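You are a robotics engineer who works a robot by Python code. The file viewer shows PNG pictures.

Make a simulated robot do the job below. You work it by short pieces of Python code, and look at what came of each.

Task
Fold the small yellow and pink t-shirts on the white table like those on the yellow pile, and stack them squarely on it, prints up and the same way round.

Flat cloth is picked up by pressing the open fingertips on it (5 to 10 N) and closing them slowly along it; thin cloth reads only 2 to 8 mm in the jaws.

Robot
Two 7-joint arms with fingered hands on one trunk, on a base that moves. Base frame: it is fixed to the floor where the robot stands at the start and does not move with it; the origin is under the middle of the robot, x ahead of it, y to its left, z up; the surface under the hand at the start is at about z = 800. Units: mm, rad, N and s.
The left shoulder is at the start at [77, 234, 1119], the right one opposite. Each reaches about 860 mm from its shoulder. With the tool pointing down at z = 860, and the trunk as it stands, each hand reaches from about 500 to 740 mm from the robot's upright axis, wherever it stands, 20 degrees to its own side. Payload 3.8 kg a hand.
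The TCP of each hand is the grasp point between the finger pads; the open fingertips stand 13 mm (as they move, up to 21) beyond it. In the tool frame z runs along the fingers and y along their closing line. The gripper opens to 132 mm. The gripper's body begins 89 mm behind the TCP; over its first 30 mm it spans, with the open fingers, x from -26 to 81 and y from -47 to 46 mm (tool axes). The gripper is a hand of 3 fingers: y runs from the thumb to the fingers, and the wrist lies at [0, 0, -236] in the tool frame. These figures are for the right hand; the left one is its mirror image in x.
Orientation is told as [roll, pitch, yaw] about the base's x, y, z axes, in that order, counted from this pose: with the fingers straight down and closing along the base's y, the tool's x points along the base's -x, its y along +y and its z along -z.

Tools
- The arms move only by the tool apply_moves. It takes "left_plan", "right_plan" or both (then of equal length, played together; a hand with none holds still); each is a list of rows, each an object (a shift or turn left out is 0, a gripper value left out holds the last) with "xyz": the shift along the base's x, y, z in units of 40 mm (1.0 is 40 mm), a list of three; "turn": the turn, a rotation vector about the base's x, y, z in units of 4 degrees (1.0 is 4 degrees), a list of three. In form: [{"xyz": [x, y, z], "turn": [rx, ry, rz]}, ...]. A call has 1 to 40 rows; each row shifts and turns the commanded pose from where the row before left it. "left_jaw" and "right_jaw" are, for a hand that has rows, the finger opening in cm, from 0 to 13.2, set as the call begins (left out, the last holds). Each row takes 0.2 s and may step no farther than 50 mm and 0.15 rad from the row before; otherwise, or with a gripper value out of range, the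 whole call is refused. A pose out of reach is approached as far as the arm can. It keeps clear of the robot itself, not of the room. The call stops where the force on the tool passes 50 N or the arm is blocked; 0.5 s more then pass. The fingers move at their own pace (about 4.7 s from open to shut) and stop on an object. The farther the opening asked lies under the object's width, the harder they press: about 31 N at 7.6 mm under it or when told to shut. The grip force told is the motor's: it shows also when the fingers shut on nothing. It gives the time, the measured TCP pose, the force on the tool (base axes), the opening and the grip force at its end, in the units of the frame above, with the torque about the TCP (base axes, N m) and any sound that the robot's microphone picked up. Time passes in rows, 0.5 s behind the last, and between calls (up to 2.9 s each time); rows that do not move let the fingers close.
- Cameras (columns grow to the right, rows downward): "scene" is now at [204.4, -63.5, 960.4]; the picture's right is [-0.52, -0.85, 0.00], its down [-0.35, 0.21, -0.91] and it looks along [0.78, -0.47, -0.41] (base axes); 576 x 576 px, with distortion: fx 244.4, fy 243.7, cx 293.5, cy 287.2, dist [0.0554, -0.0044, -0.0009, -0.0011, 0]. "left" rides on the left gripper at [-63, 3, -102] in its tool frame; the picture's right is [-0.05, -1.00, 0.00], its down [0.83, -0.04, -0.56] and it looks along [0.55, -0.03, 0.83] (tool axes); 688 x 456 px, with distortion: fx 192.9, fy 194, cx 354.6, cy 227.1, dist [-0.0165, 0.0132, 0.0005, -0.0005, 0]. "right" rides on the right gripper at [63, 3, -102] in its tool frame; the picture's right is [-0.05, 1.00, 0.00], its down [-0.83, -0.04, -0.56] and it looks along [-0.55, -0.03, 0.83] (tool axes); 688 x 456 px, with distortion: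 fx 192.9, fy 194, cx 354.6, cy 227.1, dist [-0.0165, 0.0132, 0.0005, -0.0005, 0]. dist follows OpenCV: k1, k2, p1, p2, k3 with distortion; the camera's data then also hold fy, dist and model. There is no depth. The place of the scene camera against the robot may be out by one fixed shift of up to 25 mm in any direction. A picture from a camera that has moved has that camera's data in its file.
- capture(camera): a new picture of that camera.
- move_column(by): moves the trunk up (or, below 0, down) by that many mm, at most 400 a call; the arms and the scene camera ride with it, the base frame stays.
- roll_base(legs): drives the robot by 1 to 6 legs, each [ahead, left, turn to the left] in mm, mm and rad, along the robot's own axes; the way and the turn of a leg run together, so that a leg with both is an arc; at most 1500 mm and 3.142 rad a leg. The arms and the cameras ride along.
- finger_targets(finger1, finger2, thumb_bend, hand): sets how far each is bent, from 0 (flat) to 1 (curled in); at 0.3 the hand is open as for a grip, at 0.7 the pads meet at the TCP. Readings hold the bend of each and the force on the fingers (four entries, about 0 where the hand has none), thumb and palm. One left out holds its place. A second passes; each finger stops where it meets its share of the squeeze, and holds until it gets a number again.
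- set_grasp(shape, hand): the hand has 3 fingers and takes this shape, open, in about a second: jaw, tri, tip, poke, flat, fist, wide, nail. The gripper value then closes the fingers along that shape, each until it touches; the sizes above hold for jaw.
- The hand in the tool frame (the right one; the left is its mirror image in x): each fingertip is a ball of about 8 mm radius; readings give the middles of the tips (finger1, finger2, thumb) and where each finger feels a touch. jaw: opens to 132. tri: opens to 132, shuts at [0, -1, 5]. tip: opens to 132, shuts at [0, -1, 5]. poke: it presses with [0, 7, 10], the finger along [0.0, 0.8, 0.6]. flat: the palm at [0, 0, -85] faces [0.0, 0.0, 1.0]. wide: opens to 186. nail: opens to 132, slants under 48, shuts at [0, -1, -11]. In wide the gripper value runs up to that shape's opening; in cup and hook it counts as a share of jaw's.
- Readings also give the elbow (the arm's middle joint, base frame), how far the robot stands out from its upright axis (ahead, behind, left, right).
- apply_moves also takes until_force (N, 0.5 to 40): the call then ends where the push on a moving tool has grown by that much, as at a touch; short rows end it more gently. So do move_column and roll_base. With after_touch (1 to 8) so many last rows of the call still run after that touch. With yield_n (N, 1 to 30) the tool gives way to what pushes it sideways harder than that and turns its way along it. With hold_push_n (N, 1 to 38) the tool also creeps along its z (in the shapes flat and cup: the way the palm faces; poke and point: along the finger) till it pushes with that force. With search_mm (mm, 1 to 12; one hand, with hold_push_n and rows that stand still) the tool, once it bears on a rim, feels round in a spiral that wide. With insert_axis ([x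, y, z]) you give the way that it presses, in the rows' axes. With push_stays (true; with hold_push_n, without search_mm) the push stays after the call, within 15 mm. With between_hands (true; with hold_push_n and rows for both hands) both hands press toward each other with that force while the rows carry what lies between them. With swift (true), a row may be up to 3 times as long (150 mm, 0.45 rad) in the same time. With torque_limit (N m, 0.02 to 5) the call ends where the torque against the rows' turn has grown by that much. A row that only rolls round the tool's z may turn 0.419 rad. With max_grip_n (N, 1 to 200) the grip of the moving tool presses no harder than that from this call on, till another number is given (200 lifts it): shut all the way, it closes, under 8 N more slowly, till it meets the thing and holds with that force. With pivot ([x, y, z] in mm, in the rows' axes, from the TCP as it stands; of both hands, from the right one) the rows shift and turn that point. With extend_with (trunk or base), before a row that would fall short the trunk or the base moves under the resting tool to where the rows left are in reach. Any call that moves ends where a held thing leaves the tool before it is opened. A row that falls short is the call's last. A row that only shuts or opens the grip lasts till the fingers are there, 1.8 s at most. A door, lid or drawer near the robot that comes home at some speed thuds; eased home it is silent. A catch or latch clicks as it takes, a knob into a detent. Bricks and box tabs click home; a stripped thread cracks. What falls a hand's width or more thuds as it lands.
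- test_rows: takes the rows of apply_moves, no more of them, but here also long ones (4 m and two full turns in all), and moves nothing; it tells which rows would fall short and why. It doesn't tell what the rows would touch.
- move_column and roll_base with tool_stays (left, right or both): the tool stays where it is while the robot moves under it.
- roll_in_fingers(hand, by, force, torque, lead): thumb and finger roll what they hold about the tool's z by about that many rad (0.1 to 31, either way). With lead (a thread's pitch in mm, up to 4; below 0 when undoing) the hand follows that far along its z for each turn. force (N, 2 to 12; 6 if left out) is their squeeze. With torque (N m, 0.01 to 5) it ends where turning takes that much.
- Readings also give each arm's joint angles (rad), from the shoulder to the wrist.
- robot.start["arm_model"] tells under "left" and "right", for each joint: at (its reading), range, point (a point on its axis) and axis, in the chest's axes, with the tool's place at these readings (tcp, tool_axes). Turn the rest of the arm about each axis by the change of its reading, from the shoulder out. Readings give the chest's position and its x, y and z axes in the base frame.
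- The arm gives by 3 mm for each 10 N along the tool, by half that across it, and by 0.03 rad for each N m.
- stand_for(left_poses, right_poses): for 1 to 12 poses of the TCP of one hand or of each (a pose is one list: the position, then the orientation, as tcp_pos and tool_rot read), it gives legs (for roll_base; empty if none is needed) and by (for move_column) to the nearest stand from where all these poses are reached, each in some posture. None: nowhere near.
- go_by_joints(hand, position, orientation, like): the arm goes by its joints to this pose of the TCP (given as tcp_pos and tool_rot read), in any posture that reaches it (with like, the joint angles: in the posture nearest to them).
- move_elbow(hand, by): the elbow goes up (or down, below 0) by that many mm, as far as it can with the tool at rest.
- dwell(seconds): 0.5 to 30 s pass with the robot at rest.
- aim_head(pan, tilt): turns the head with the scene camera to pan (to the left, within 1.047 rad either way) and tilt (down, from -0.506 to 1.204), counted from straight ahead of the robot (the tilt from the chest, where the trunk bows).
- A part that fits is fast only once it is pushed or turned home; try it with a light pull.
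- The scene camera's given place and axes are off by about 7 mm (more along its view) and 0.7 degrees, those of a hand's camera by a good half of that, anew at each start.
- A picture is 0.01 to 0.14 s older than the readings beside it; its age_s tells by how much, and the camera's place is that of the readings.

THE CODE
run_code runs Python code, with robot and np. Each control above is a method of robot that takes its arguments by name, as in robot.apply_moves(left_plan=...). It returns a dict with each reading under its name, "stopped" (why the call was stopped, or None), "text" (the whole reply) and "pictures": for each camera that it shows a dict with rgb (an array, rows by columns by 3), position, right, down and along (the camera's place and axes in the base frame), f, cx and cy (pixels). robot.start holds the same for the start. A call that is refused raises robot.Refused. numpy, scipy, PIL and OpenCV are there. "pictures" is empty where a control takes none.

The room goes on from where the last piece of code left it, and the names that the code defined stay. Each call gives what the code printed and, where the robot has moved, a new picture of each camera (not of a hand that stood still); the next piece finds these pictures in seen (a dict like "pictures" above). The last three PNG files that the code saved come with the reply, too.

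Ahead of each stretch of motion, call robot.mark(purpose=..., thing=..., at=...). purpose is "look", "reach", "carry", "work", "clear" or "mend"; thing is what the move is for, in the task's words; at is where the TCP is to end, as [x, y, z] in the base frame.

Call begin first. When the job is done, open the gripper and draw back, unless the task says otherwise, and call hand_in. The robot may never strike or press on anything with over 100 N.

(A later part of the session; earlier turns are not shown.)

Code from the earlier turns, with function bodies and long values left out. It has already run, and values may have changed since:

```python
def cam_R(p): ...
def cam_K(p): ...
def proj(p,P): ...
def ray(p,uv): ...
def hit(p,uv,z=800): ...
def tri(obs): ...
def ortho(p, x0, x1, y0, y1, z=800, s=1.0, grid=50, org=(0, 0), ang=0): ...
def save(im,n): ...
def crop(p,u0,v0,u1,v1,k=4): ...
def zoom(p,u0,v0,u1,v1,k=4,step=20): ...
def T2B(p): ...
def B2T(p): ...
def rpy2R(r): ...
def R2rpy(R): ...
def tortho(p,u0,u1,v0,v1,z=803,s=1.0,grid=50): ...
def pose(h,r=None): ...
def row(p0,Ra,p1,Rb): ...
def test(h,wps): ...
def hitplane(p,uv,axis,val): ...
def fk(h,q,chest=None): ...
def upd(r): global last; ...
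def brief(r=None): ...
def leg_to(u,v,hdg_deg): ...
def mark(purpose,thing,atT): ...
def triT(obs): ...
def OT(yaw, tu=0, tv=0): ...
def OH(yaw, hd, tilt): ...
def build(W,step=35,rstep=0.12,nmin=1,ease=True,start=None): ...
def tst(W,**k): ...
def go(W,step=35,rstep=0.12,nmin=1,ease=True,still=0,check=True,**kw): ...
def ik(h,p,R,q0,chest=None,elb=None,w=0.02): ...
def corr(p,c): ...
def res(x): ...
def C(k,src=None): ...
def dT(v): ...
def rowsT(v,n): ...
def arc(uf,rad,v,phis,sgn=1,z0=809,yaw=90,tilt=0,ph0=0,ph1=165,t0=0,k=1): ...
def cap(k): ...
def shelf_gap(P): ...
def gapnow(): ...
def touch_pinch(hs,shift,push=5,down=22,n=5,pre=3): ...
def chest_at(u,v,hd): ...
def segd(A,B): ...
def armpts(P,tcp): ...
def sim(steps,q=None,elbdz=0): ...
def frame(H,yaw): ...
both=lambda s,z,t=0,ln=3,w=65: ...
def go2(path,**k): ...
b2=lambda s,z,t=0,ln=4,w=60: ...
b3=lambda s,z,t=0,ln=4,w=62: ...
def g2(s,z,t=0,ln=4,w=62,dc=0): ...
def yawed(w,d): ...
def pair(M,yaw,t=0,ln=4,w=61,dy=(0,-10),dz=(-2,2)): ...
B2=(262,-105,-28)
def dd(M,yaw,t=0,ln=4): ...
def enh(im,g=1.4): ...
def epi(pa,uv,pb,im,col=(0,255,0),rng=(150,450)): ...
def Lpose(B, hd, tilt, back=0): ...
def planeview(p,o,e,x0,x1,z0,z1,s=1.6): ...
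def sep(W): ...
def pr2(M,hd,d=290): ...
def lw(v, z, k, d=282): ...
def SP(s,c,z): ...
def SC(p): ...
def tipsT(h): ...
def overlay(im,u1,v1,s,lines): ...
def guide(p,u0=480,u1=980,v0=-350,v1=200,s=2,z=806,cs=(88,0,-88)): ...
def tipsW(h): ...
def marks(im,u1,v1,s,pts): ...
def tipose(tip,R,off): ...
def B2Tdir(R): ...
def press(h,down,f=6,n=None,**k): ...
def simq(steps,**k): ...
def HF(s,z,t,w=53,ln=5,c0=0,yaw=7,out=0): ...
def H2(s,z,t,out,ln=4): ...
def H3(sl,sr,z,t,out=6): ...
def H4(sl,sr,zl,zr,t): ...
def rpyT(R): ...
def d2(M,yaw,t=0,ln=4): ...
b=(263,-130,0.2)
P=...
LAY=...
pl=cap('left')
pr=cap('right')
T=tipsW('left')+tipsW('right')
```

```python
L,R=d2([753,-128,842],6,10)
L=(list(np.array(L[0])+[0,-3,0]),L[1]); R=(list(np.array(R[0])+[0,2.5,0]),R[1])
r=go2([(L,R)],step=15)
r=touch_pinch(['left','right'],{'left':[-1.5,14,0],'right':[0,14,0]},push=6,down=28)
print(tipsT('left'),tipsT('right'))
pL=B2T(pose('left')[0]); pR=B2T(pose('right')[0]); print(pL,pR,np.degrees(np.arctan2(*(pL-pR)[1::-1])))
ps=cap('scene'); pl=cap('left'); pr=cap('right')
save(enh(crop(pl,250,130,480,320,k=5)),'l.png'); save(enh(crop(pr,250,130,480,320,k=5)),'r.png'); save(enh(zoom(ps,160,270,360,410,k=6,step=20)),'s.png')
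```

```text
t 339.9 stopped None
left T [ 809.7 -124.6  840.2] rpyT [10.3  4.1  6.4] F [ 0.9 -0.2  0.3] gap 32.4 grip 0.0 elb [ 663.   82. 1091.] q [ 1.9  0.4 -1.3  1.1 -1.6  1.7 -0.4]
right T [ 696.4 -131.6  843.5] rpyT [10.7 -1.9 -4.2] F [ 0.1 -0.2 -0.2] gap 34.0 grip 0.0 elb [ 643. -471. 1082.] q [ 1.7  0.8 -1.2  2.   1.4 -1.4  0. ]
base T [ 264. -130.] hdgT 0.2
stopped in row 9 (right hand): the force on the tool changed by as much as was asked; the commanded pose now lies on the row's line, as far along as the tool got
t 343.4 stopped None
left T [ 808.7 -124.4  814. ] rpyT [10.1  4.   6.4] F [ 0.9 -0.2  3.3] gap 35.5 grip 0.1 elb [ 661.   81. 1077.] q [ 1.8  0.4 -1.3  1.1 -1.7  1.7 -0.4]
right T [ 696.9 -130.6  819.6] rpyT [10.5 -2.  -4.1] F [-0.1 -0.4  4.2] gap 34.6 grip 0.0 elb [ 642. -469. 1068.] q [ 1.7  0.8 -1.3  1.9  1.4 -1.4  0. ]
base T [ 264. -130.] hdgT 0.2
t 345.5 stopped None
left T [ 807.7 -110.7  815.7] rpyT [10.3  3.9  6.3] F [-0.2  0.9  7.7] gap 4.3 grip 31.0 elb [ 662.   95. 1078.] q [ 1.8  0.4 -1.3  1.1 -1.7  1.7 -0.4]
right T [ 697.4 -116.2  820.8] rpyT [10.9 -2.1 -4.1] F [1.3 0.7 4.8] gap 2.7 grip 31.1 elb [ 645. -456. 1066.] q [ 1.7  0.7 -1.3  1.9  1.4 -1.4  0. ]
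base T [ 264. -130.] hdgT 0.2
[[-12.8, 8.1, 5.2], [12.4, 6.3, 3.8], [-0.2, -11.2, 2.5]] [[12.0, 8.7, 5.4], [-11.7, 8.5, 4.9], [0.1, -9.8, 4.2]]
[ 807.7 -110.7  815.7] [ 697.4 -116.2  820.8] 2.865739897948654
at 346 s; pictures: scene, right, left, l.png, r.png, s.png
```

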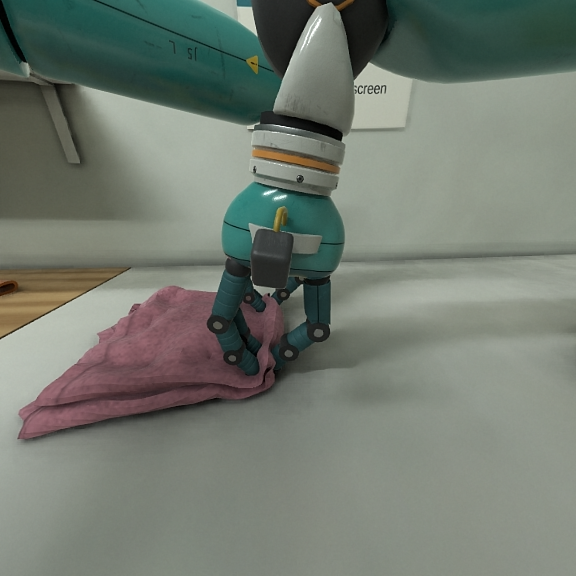

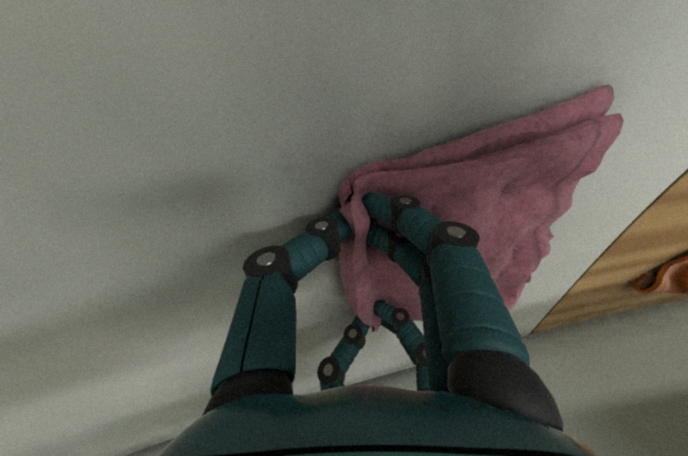

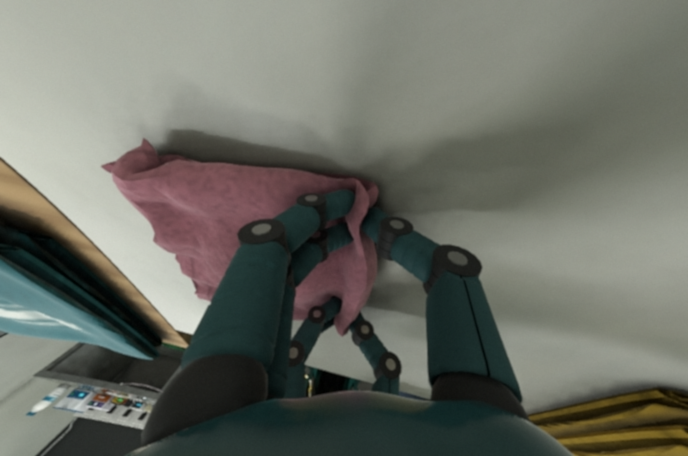

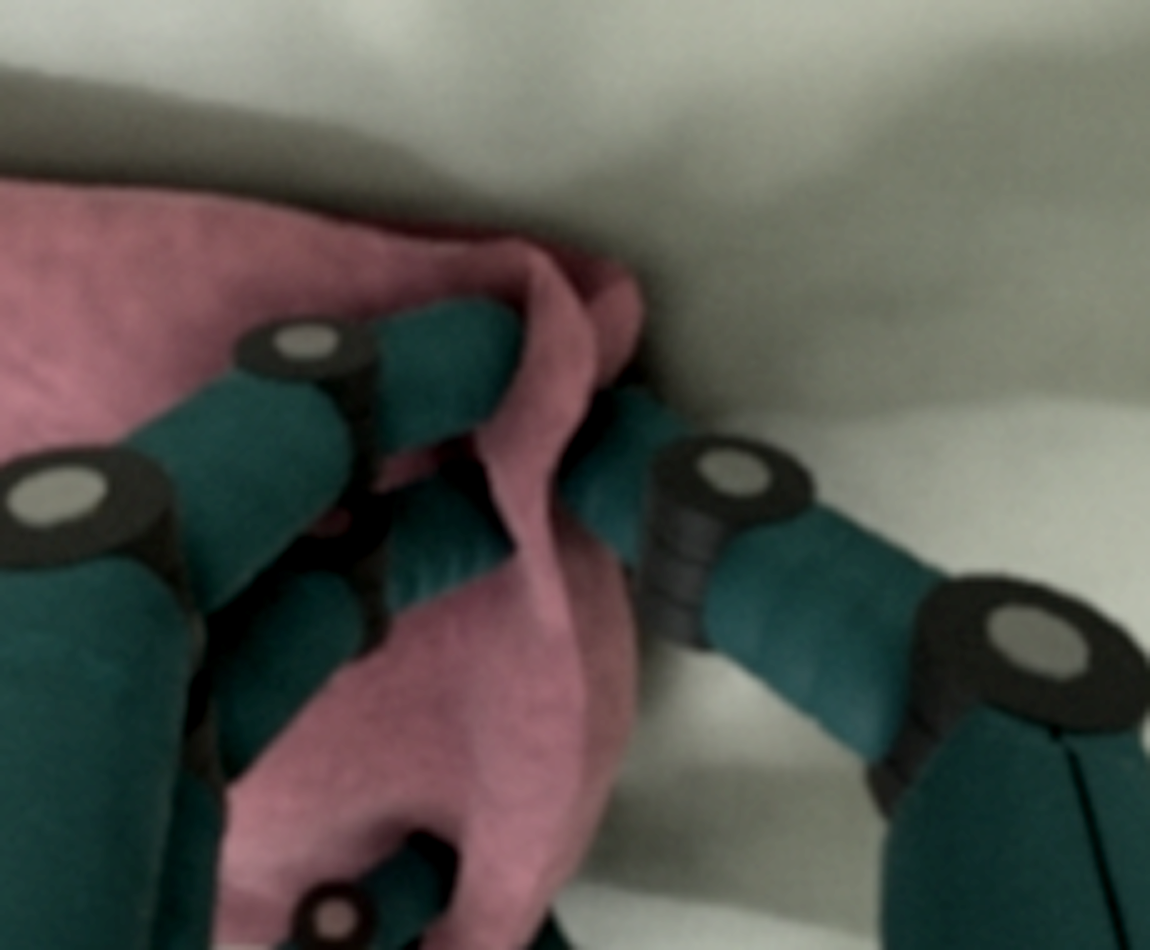

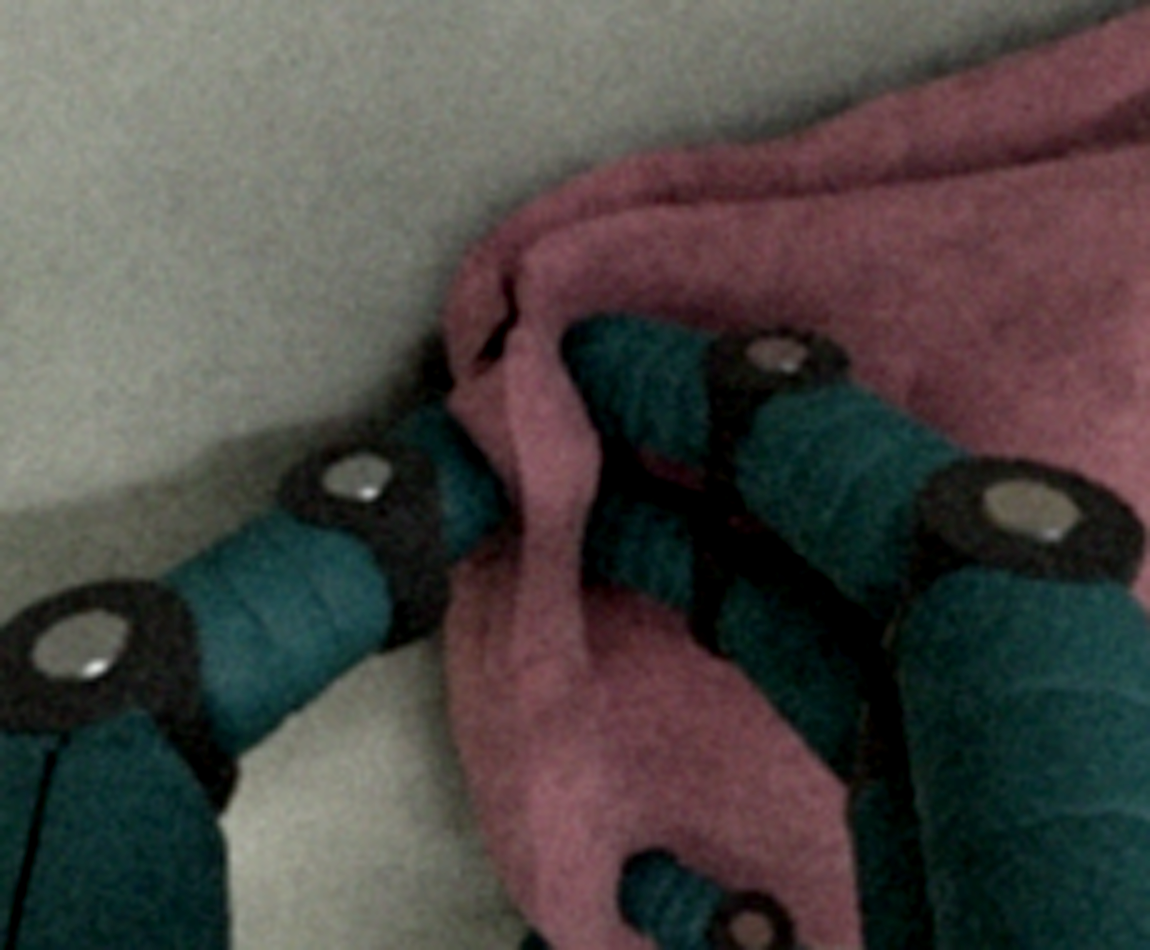

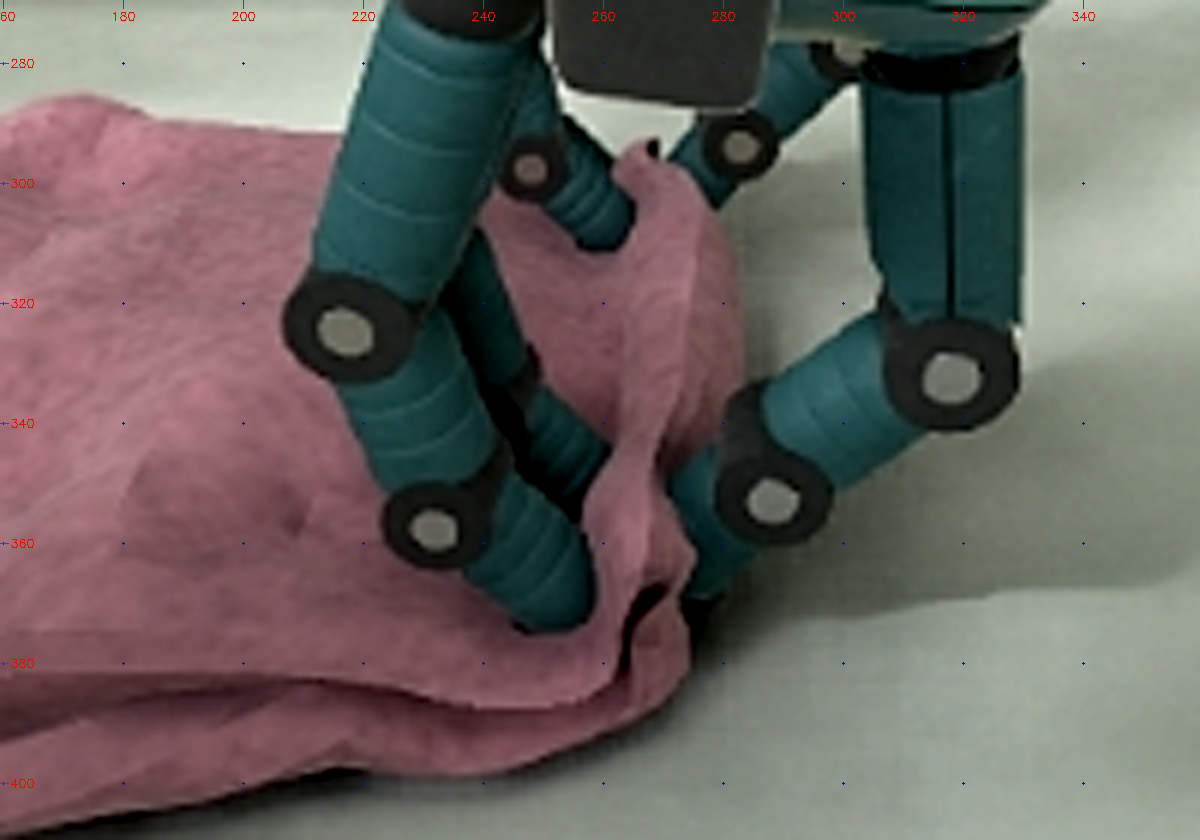

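```python
def d3(M,yaw,t=0,ln=4): return pair(M,yaw,t,ln,55.5,(2,-8),(-2.5,2.5))
mark('carry','pink t-shirt',[494,-520,885])
r=go2([d3([752.5,-113,845],3,8),d3([752,-105,930],3,2),d3([754,-112,1010],3,0),d3([758,-140,1062],6,0)],step=25)
print(gapnow())
ps=cap('scene'); pl=cap('left'); pr=cap('right')
save(enh(zoom(ps,130,60,450,380,k=3,step=20)),'s.png')
```

```text
t 349.2 stopped None
left T [ 813.  -133.5 1056. ] rpyT [0.  4.2 8. ] F [ 0.3 -0.2 -0.3] gap 3.4 grip 31.1 elb [ 650.   96. 1216.] q [ 2.2  0.5 -1.2  1.  -1.3  1.8 -0.4]
right T [ 702.3 -146.5 1061.3] rpyT [ 0.3 -3.8 -2.1] F [ 0.5  0.2 -1. ] gap 3.1 grip 30.6 elb [ 639. -433. 1223.] q [ 2.2  0.8 -1.1  1.8  1.8 -1.8 -0.1]
base T [ 263. -130.] hdgT 0.2
155
at 351 s; pictures: scene, right, left, s.png
```

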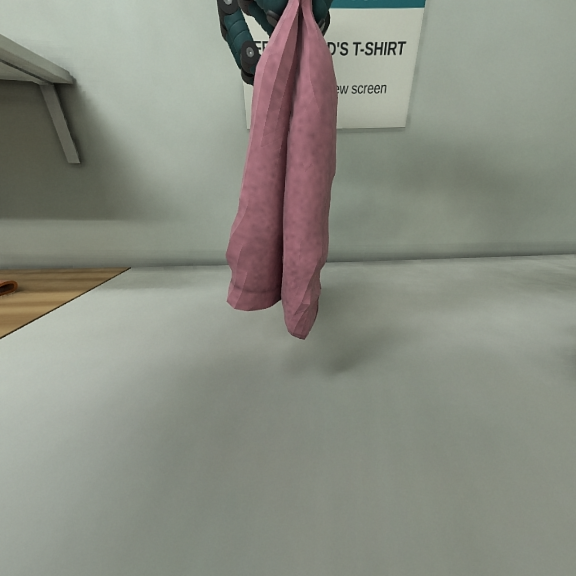

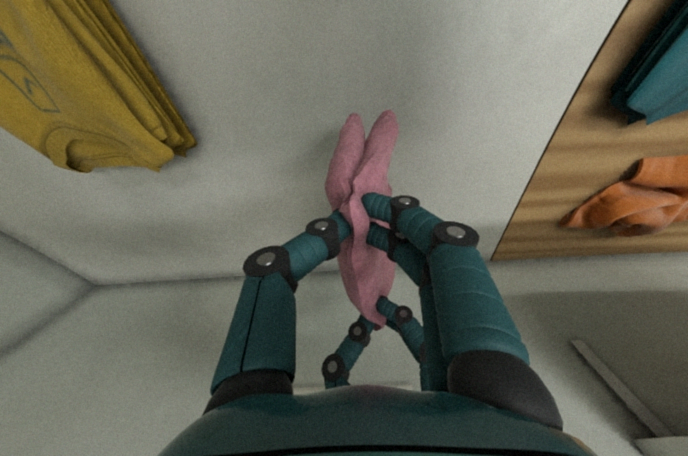

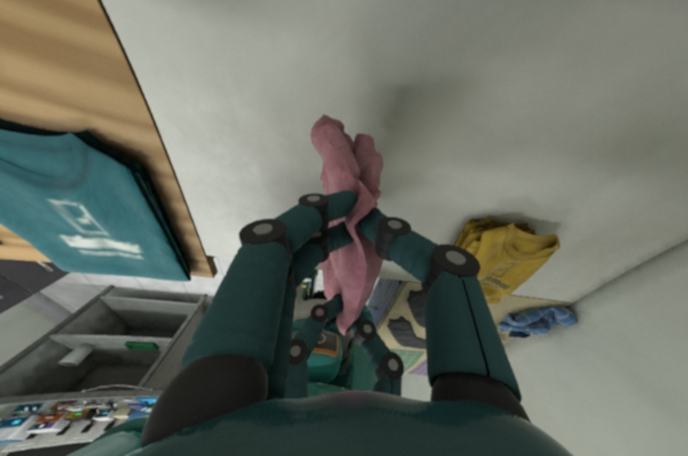

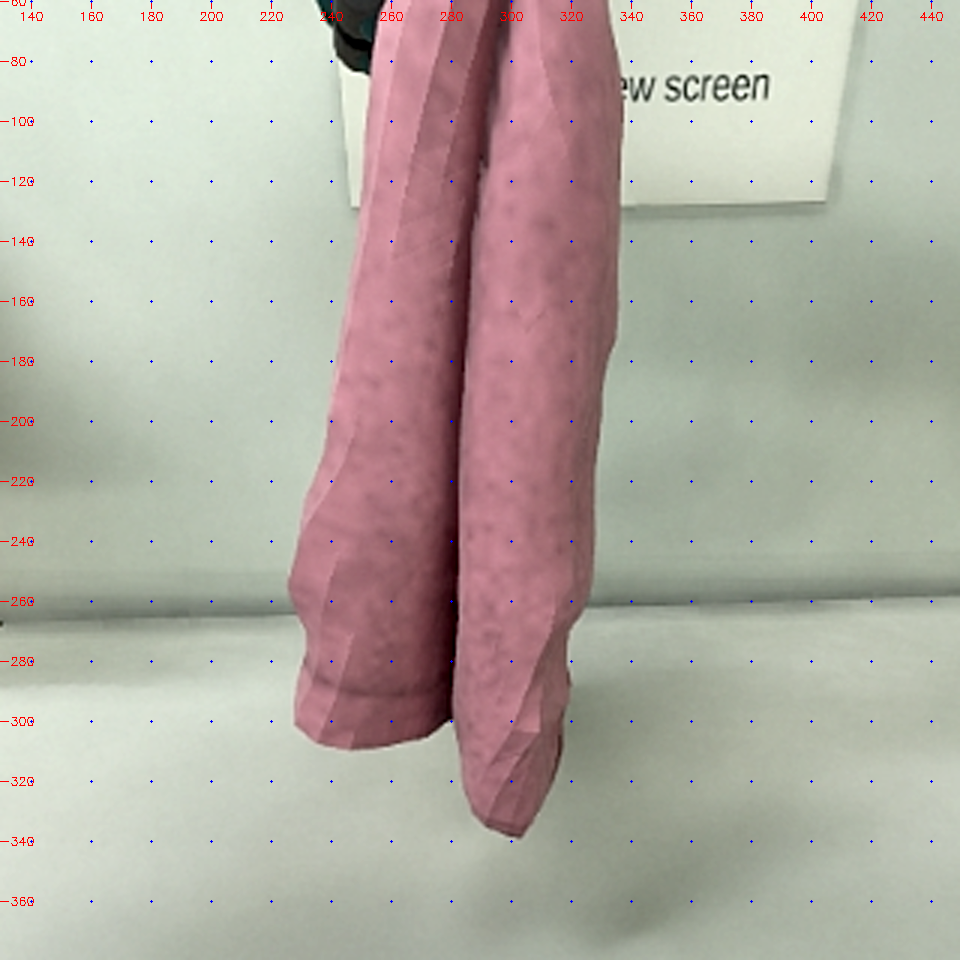

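```python
r=go2([d3([768,-180,1075],25,0),d3([785,-220,1090],55,-3),d3([810,-260,1105],90,-8),d3([824,-283,1113],121,-15)],step=25,rstep=0.11)
if not r['stopped']:
    r=upd(robot.roll_base(legs=[leg_to(*B2)])); print(r['stopped'])
    r=upd(robot.aim_head(pan=-0.62,tilt=0.25)); brief()
ps=cap('scene'); pl=cap('left'); pr=cap('right')
save(enh(zoom(ps,100,0,500,450,k=2,step=20)),'s.png')
save(tortho(pl,420,820,-720,-320,z=860,s=2.4),'l.png'); save(tortho(pr,420,820,-720,-320,z=860,s=2.4),'r.png')
```

```text
t 359.3 stopped None
left T [ 796.4 -236.1 1110.7] rpyT [-14.9   4.5 122.7] F [ 0.6 -0.4 -0.3] gap 3.4 grip 31.4 elb [ 610.   10. 1275.] q [ 2.5  0.3 -1.4  1.  -1.4  1.7  1.8]
right T [ 852.6 -330.2 1114.8] rpyT [-14.2  -5.9 113.7] F [ 0.4 -0.6 -0.4] gap 3.1 grip 31.2 elb [ 597. -538. 1209.] q [ 2.   1.1 -1.   1.4  1.8 -1.8 -2.8]
base T [ 264. -130.] hdgT 0.2
None
t 363.1 stopped None
left T [ 679.7 -448.1 1110.9] rpyT [-14.9   4.5  94.5] F [ 0.3 -0.4 -0.4] gap 3.4 grip 30.7 elb [ 633. -143. 1276.] q [ 2.5  0.3 -1.4  1.  -1.4  1.7  1.8]
right T [ 684.5 -558.3 1114.8] rpyT [-14.2  -5.9  85.5] F [ 0.3 -0.6 -0.5] gap 3.0 grip 31.1 elb [ 361. -620. 1209.] q [ 2.   1.1 -1.   1.4  1.8 -1.8 -2.8]
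base T [ 259. -101.] hdgT -28.2
at 364 s; pictures: scene, right, left, s.png, l.png, r.png
```

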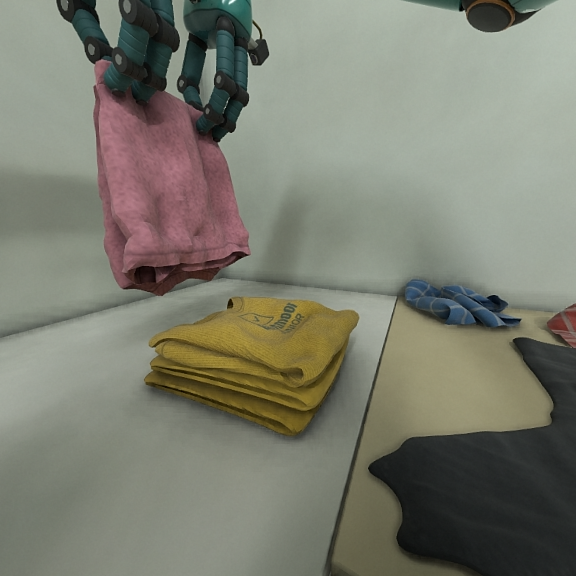

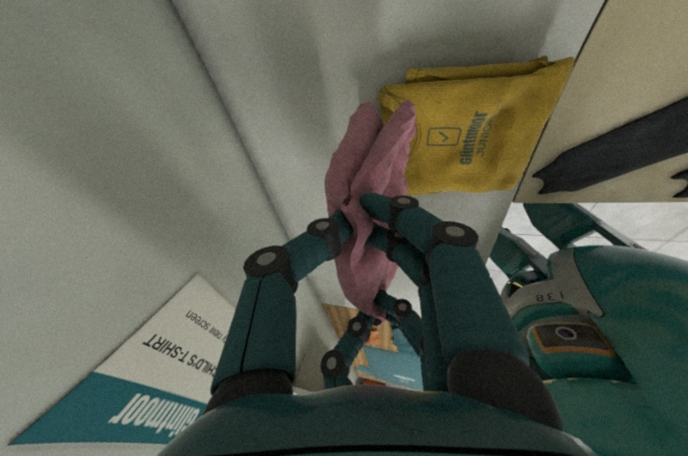

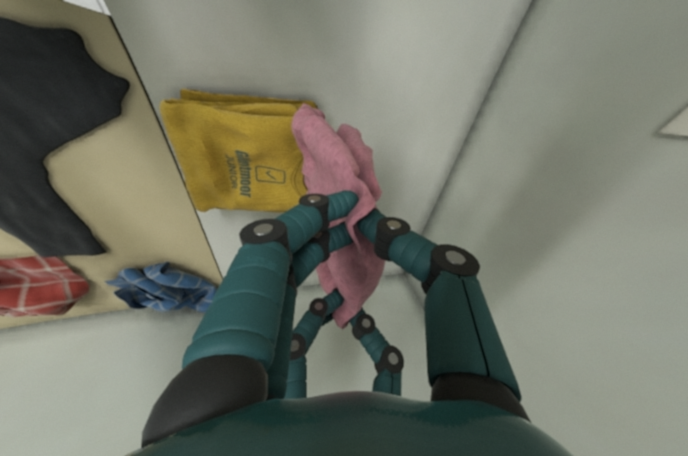

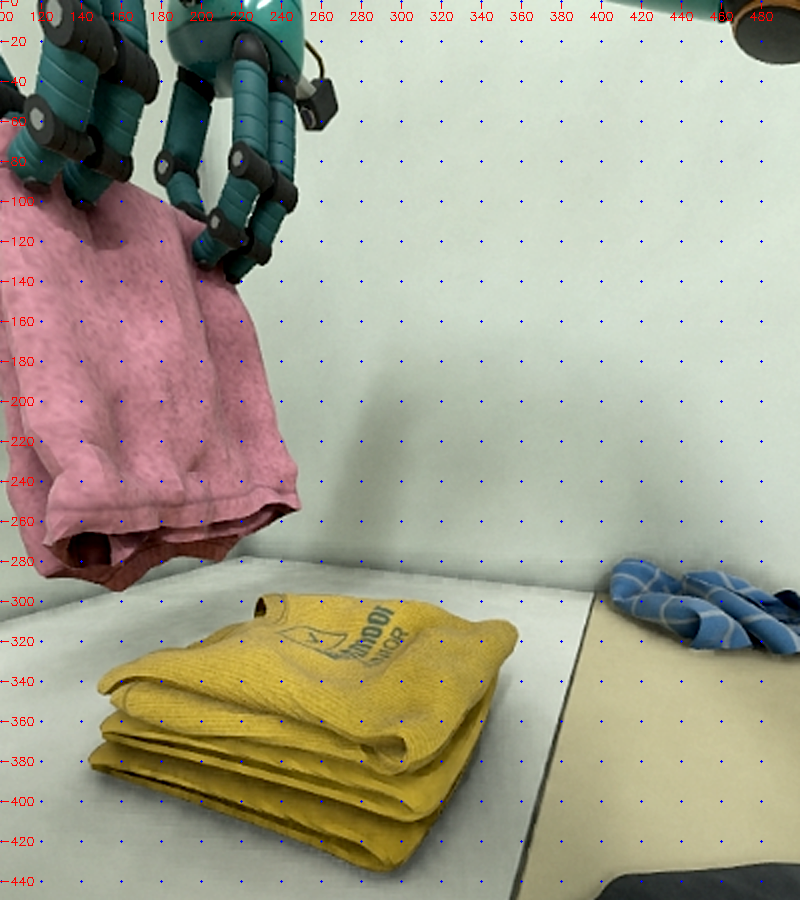

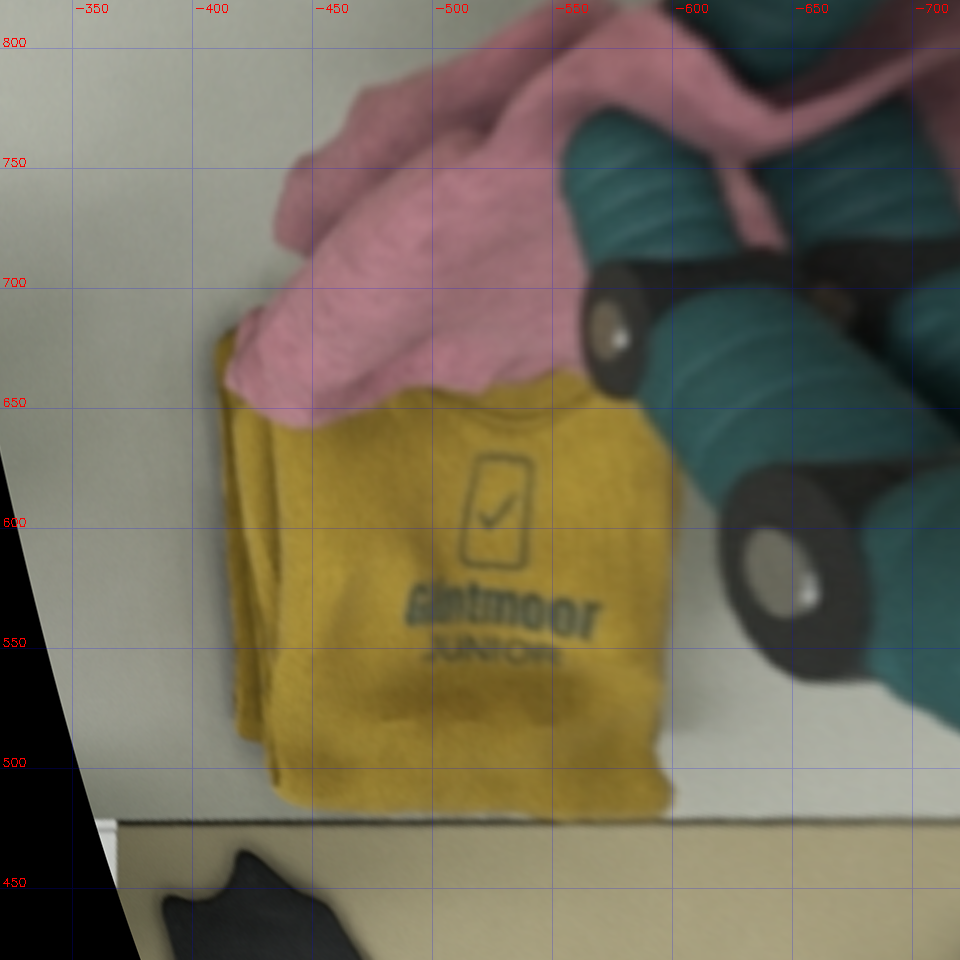

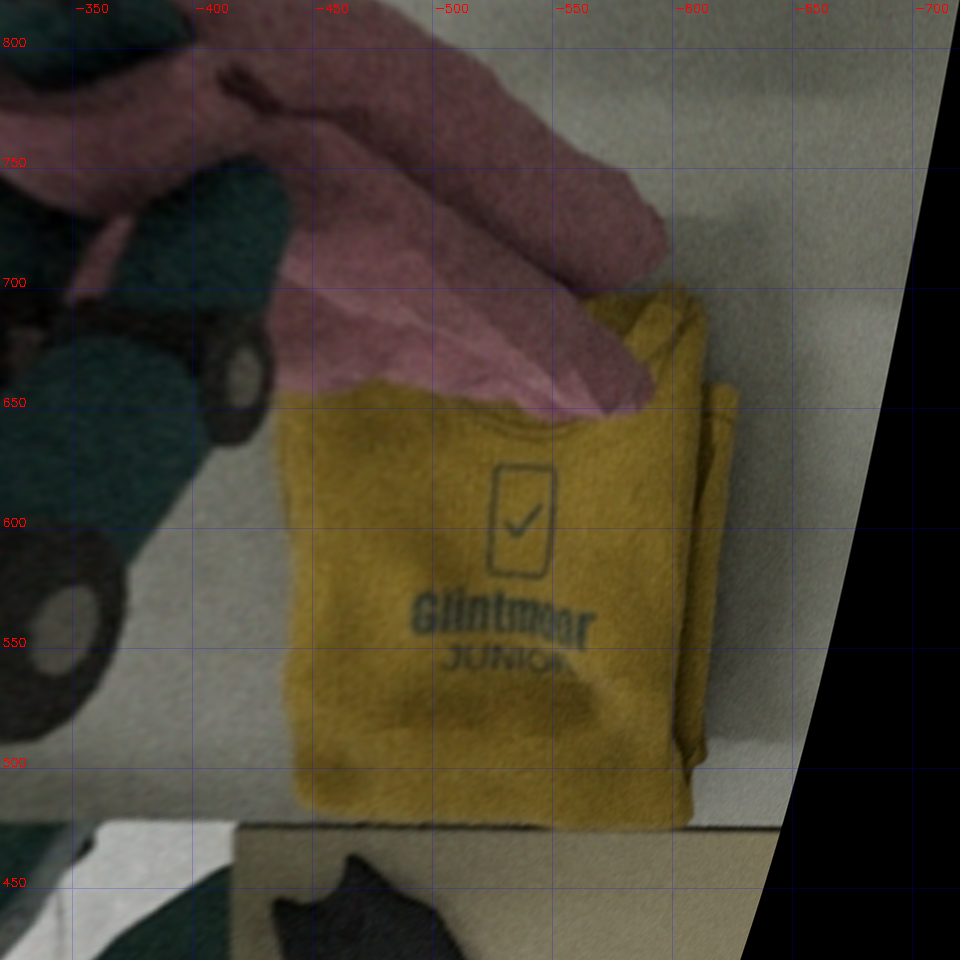

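```python
PS5,PL5,PR5=ps,pl,pr
save(enh(zoom(ps,85,200,265,310,k=7,step=10)),'s.png'); save(enh(zoom(pl,280,90,400,210,k=8,step=10)),'l.png'); save(enh(zoom(pr,315,90,435,210,k=8,step=10)),'r.png')
```

```text
at 364 s; pictures: s.png, l.png, r.png
```

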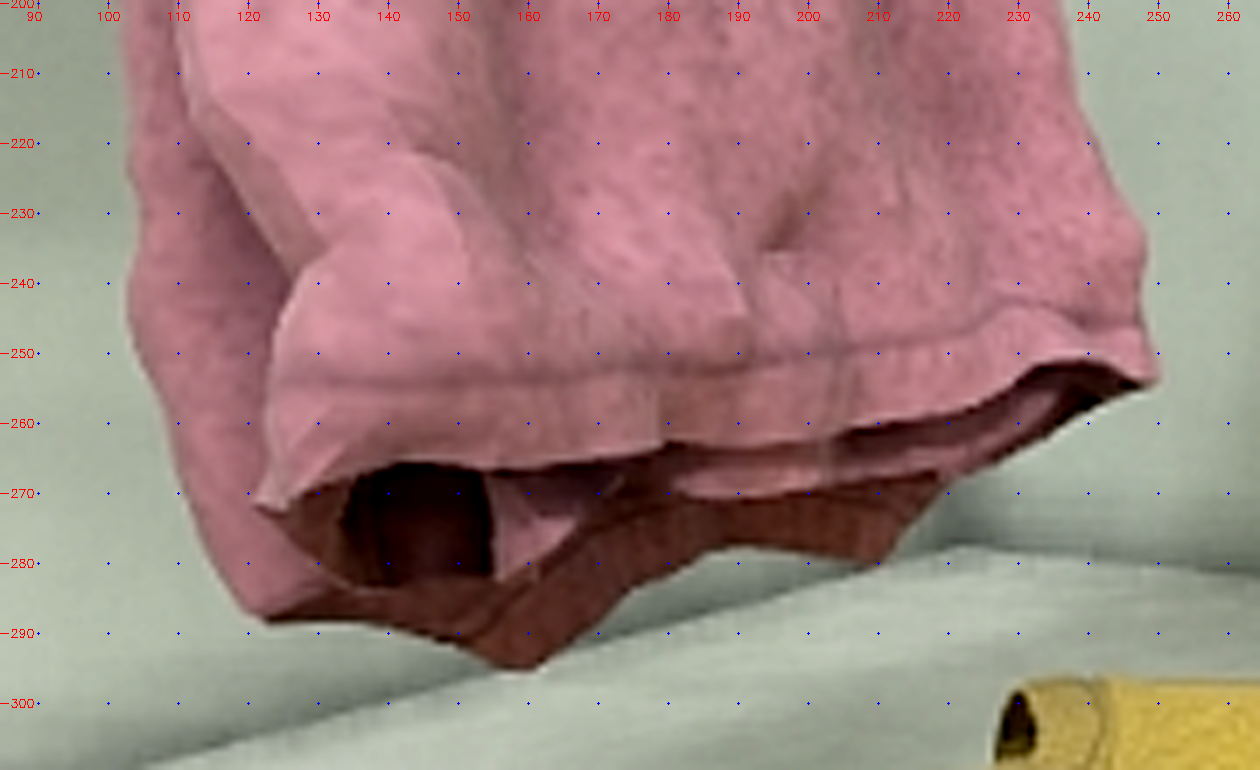

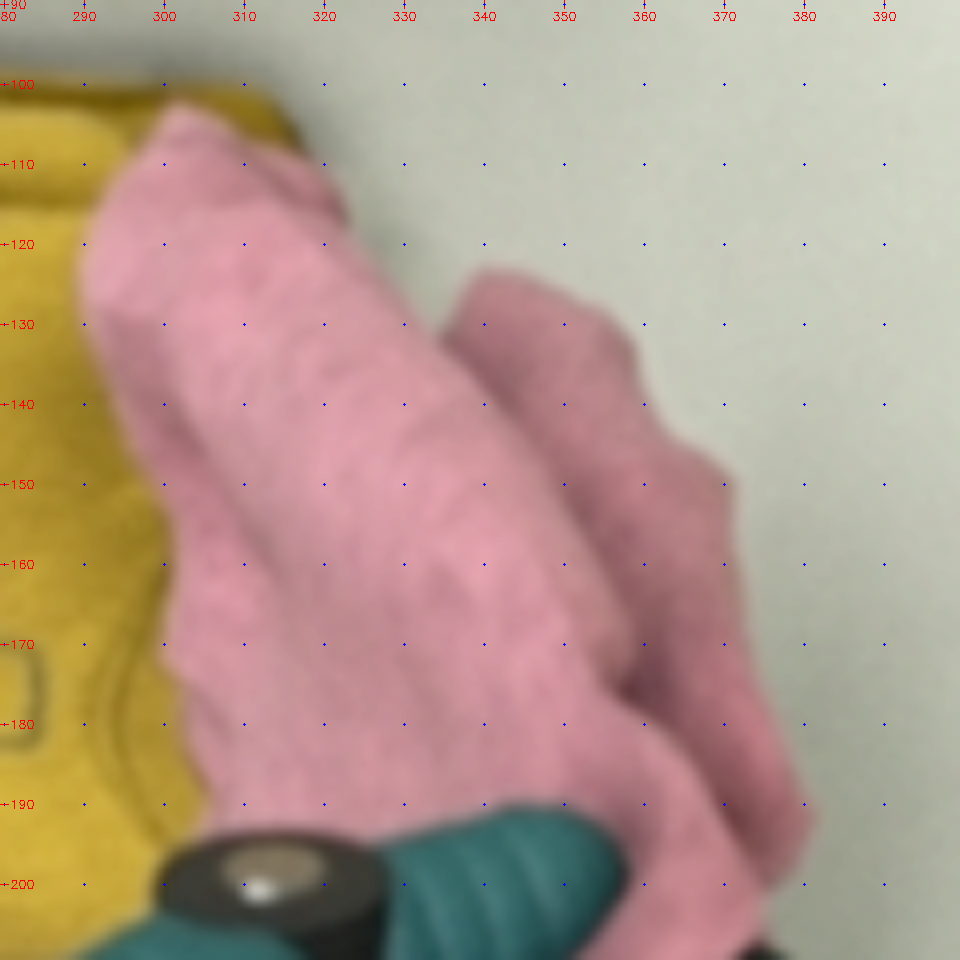

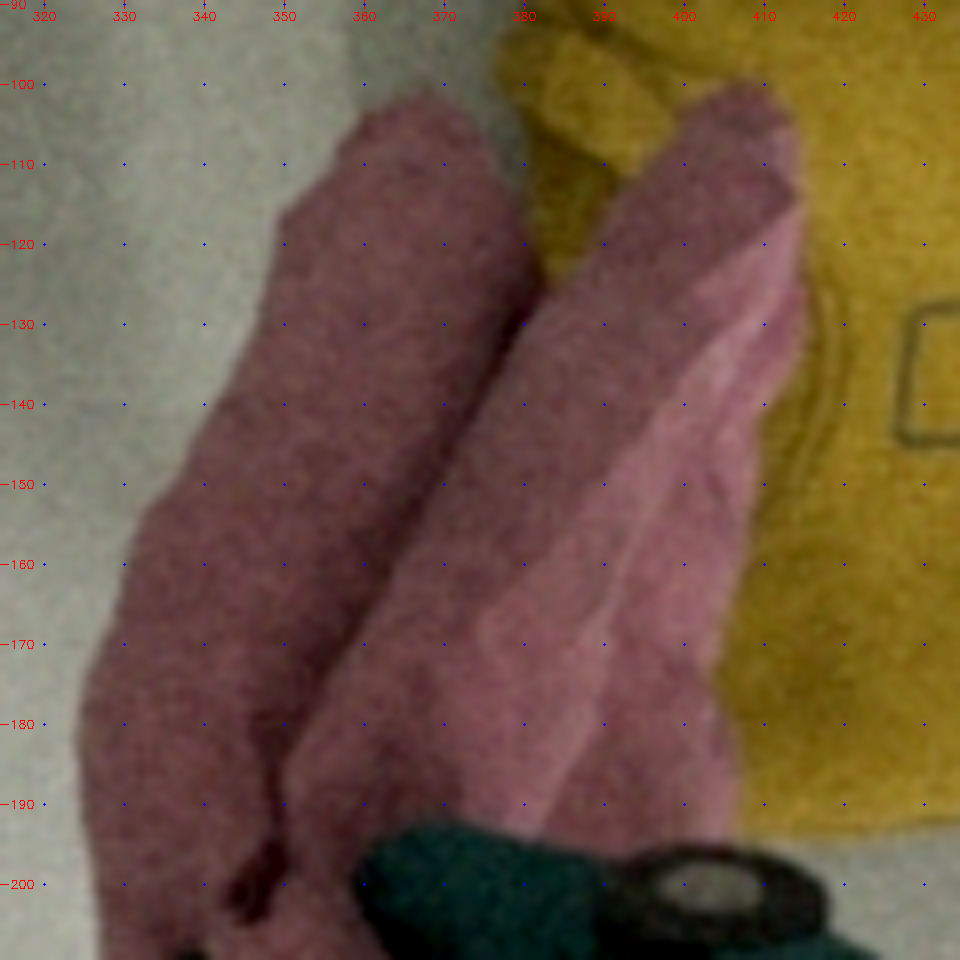

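```python
print('hem L',triT([(PS5,(122,272)),(PL5,(302,103))]))
print('hem R',triT([(PS5,(249,254)),(PR5,(408,100))]))
print('sh L',triT([(PS5,(122,288)),(PL5,(341,124))]))
for u in (690,700,710): print('neckL',hitplane(PS5,(159,295),0,u),'neckR',hitplane(PS5,(209,280),0,u),'shL',hitplane(PS5,(122,288),0,u))
for z in (905,920): print('R sh',hitplane(PR5,(368,101),2,z))
save(enh(zoom(ps,135,280,375,450,k=5,step=20)),'s.png'); save(enh(zoom(pl,150,80,330,220,k=6,step=20)),'l.png'); save(enh(zoom(pr,370,45,590,205,k=5,step=20)),'r.png')
```

```text
hem L (array([ 655.9, -407.1,  943.4]), [array([-2.1,  0.3]), array([-0.6,  1.3])])
hem R (array([ 654.5, -601.9,  939.3]), [array([ 0., -0.]), array([-0.1,  0.1])])
sh L (array([ 707.3, -429.6,  916.8]), [array([-4.5,  0.7]), array([-1.6,  2.7])])
neckL [ 690.  -463.5  902.4] neckR [ 690.  -545.4  904.2] shL [ 690.  -424.7  920.6]
neckL [ 700.  -470.3  899.4] neckR [ 700.  -555.2  901.3] shL [ 700.  -430.1  918.2]
neckL [ 710.  -477.1  896.3] neckR [ 710.  -565.   898.3] shL [ 710.  -435.6  915.9]
R sh [ 706.5 -603.1  905. ]
R sh [ 703.5 -604.7  920. ]
at 364 s; pictures: s.png, l.png, r.png
```

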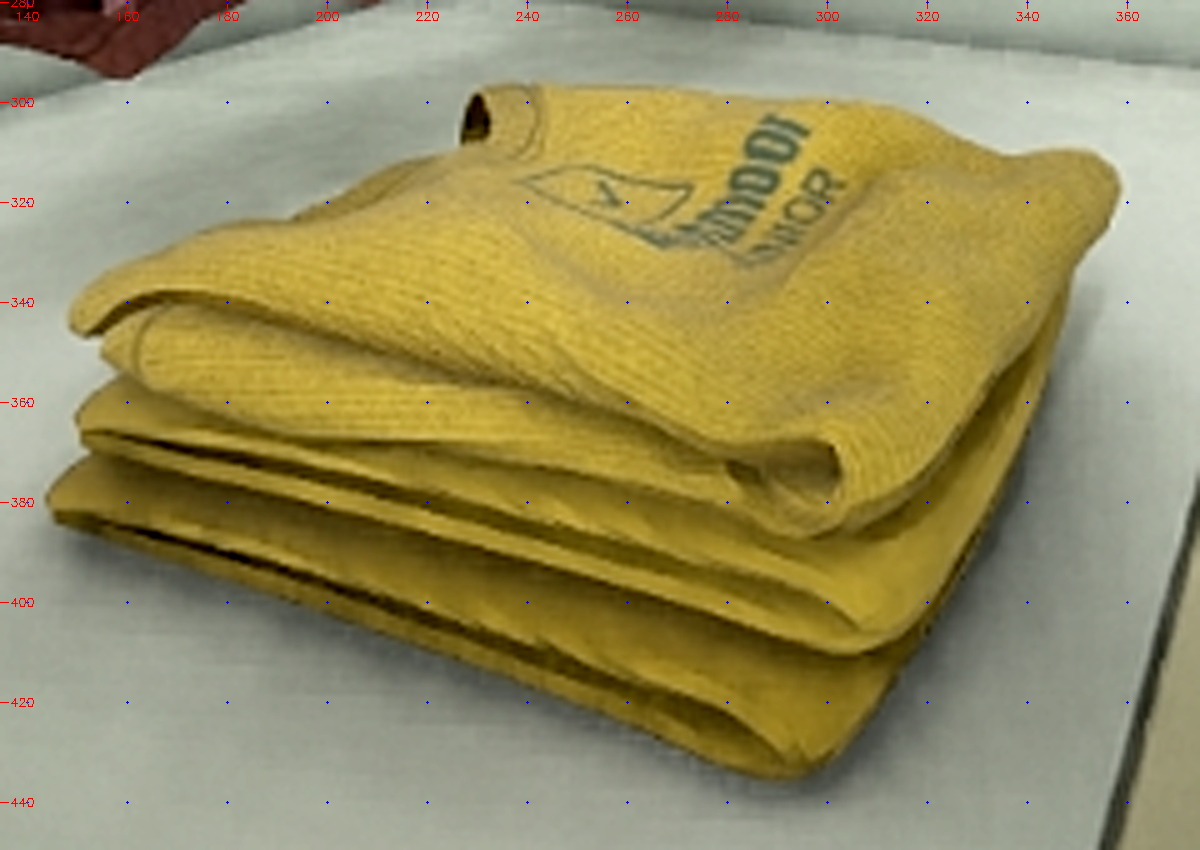

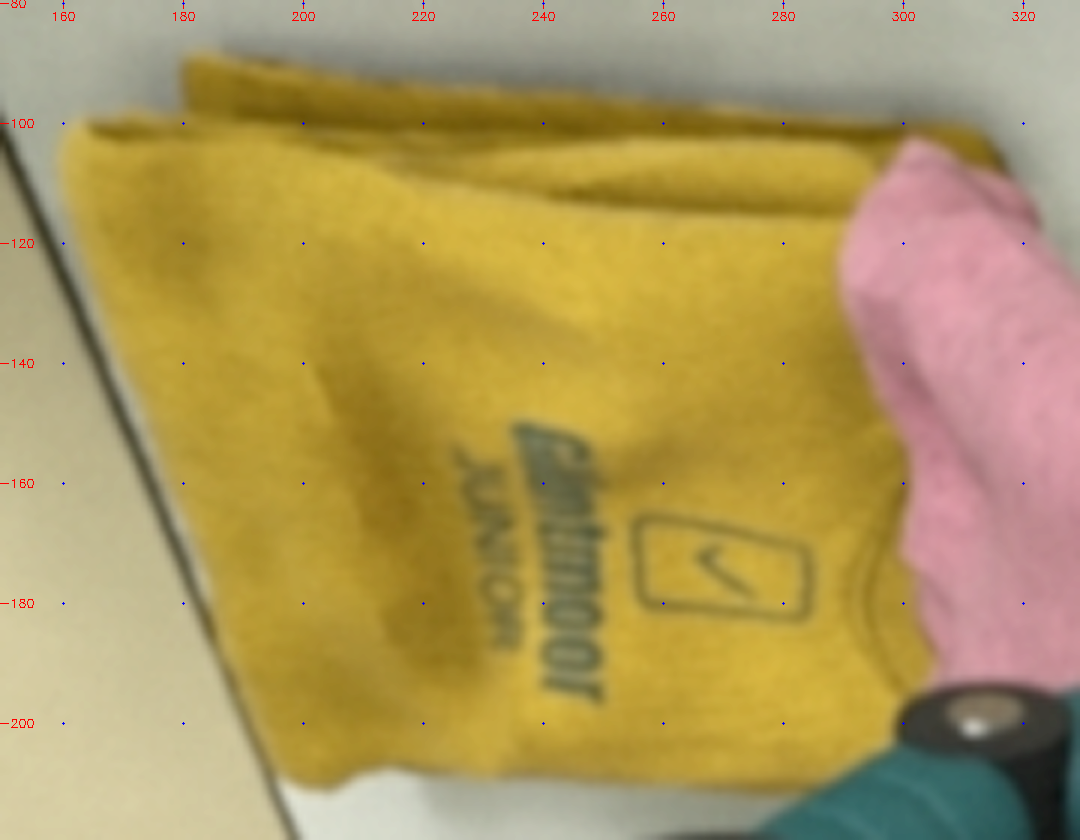

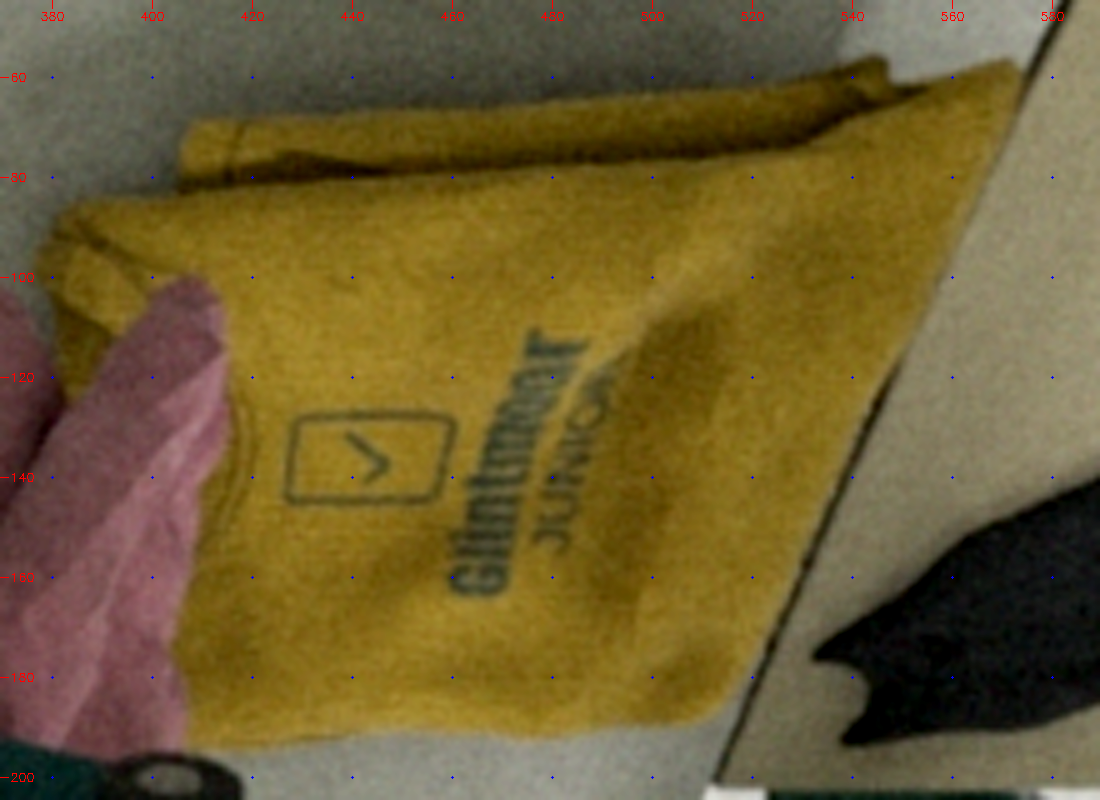

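```python
Y=91
r=go2([d3([724,-510,1078],Y,-18),d3([730,-510,1046],Y,-18),d3([712,-510,1024],Y,-20),d3([680,-510,1017],Y,-22),d3([645,-511,1009],Y,-25)],step=18)
ps=cap('scene'); pl=cap('left'); pr=cap('right')
save(enh(zoom(ps,100,120,400,450,k=3,step=20)),'s.png')
save(tortho(pl,440,780,-690,-350,z=870,s=2.8),'l.png'); save(tortho(pr,440,780,-690,-350,z=870,s=2.8),'r.png')
```

```text
t 366.8 stopped None
left T [ 643.2 -455.2 1006.4] rpyT [-24.7   4.6  91.8] F [ 0.3 -0.3 -0.2] gap 3.4 grip 30.8 elb [ 637. -158. 1243.] q [ 2.4  0.3 -1.5  1.3 -1.6  1.6  2. ]
right T [ 645.2 -566.4 1011.3] rpyT [-24.3  -7.3  84.6] F [ 0.2 -1.1  0.1] gap 3.1 grip 31.3 elb [ 265. -662. 1160.] q [ 1.7  1.4 -0.9  1.9  1.7 -1.3 -2.6]
base T [ 259. -101.] hdgT -28.2
at 368 s; pictures: scene, right, left, s.png, l.png, r.png
```

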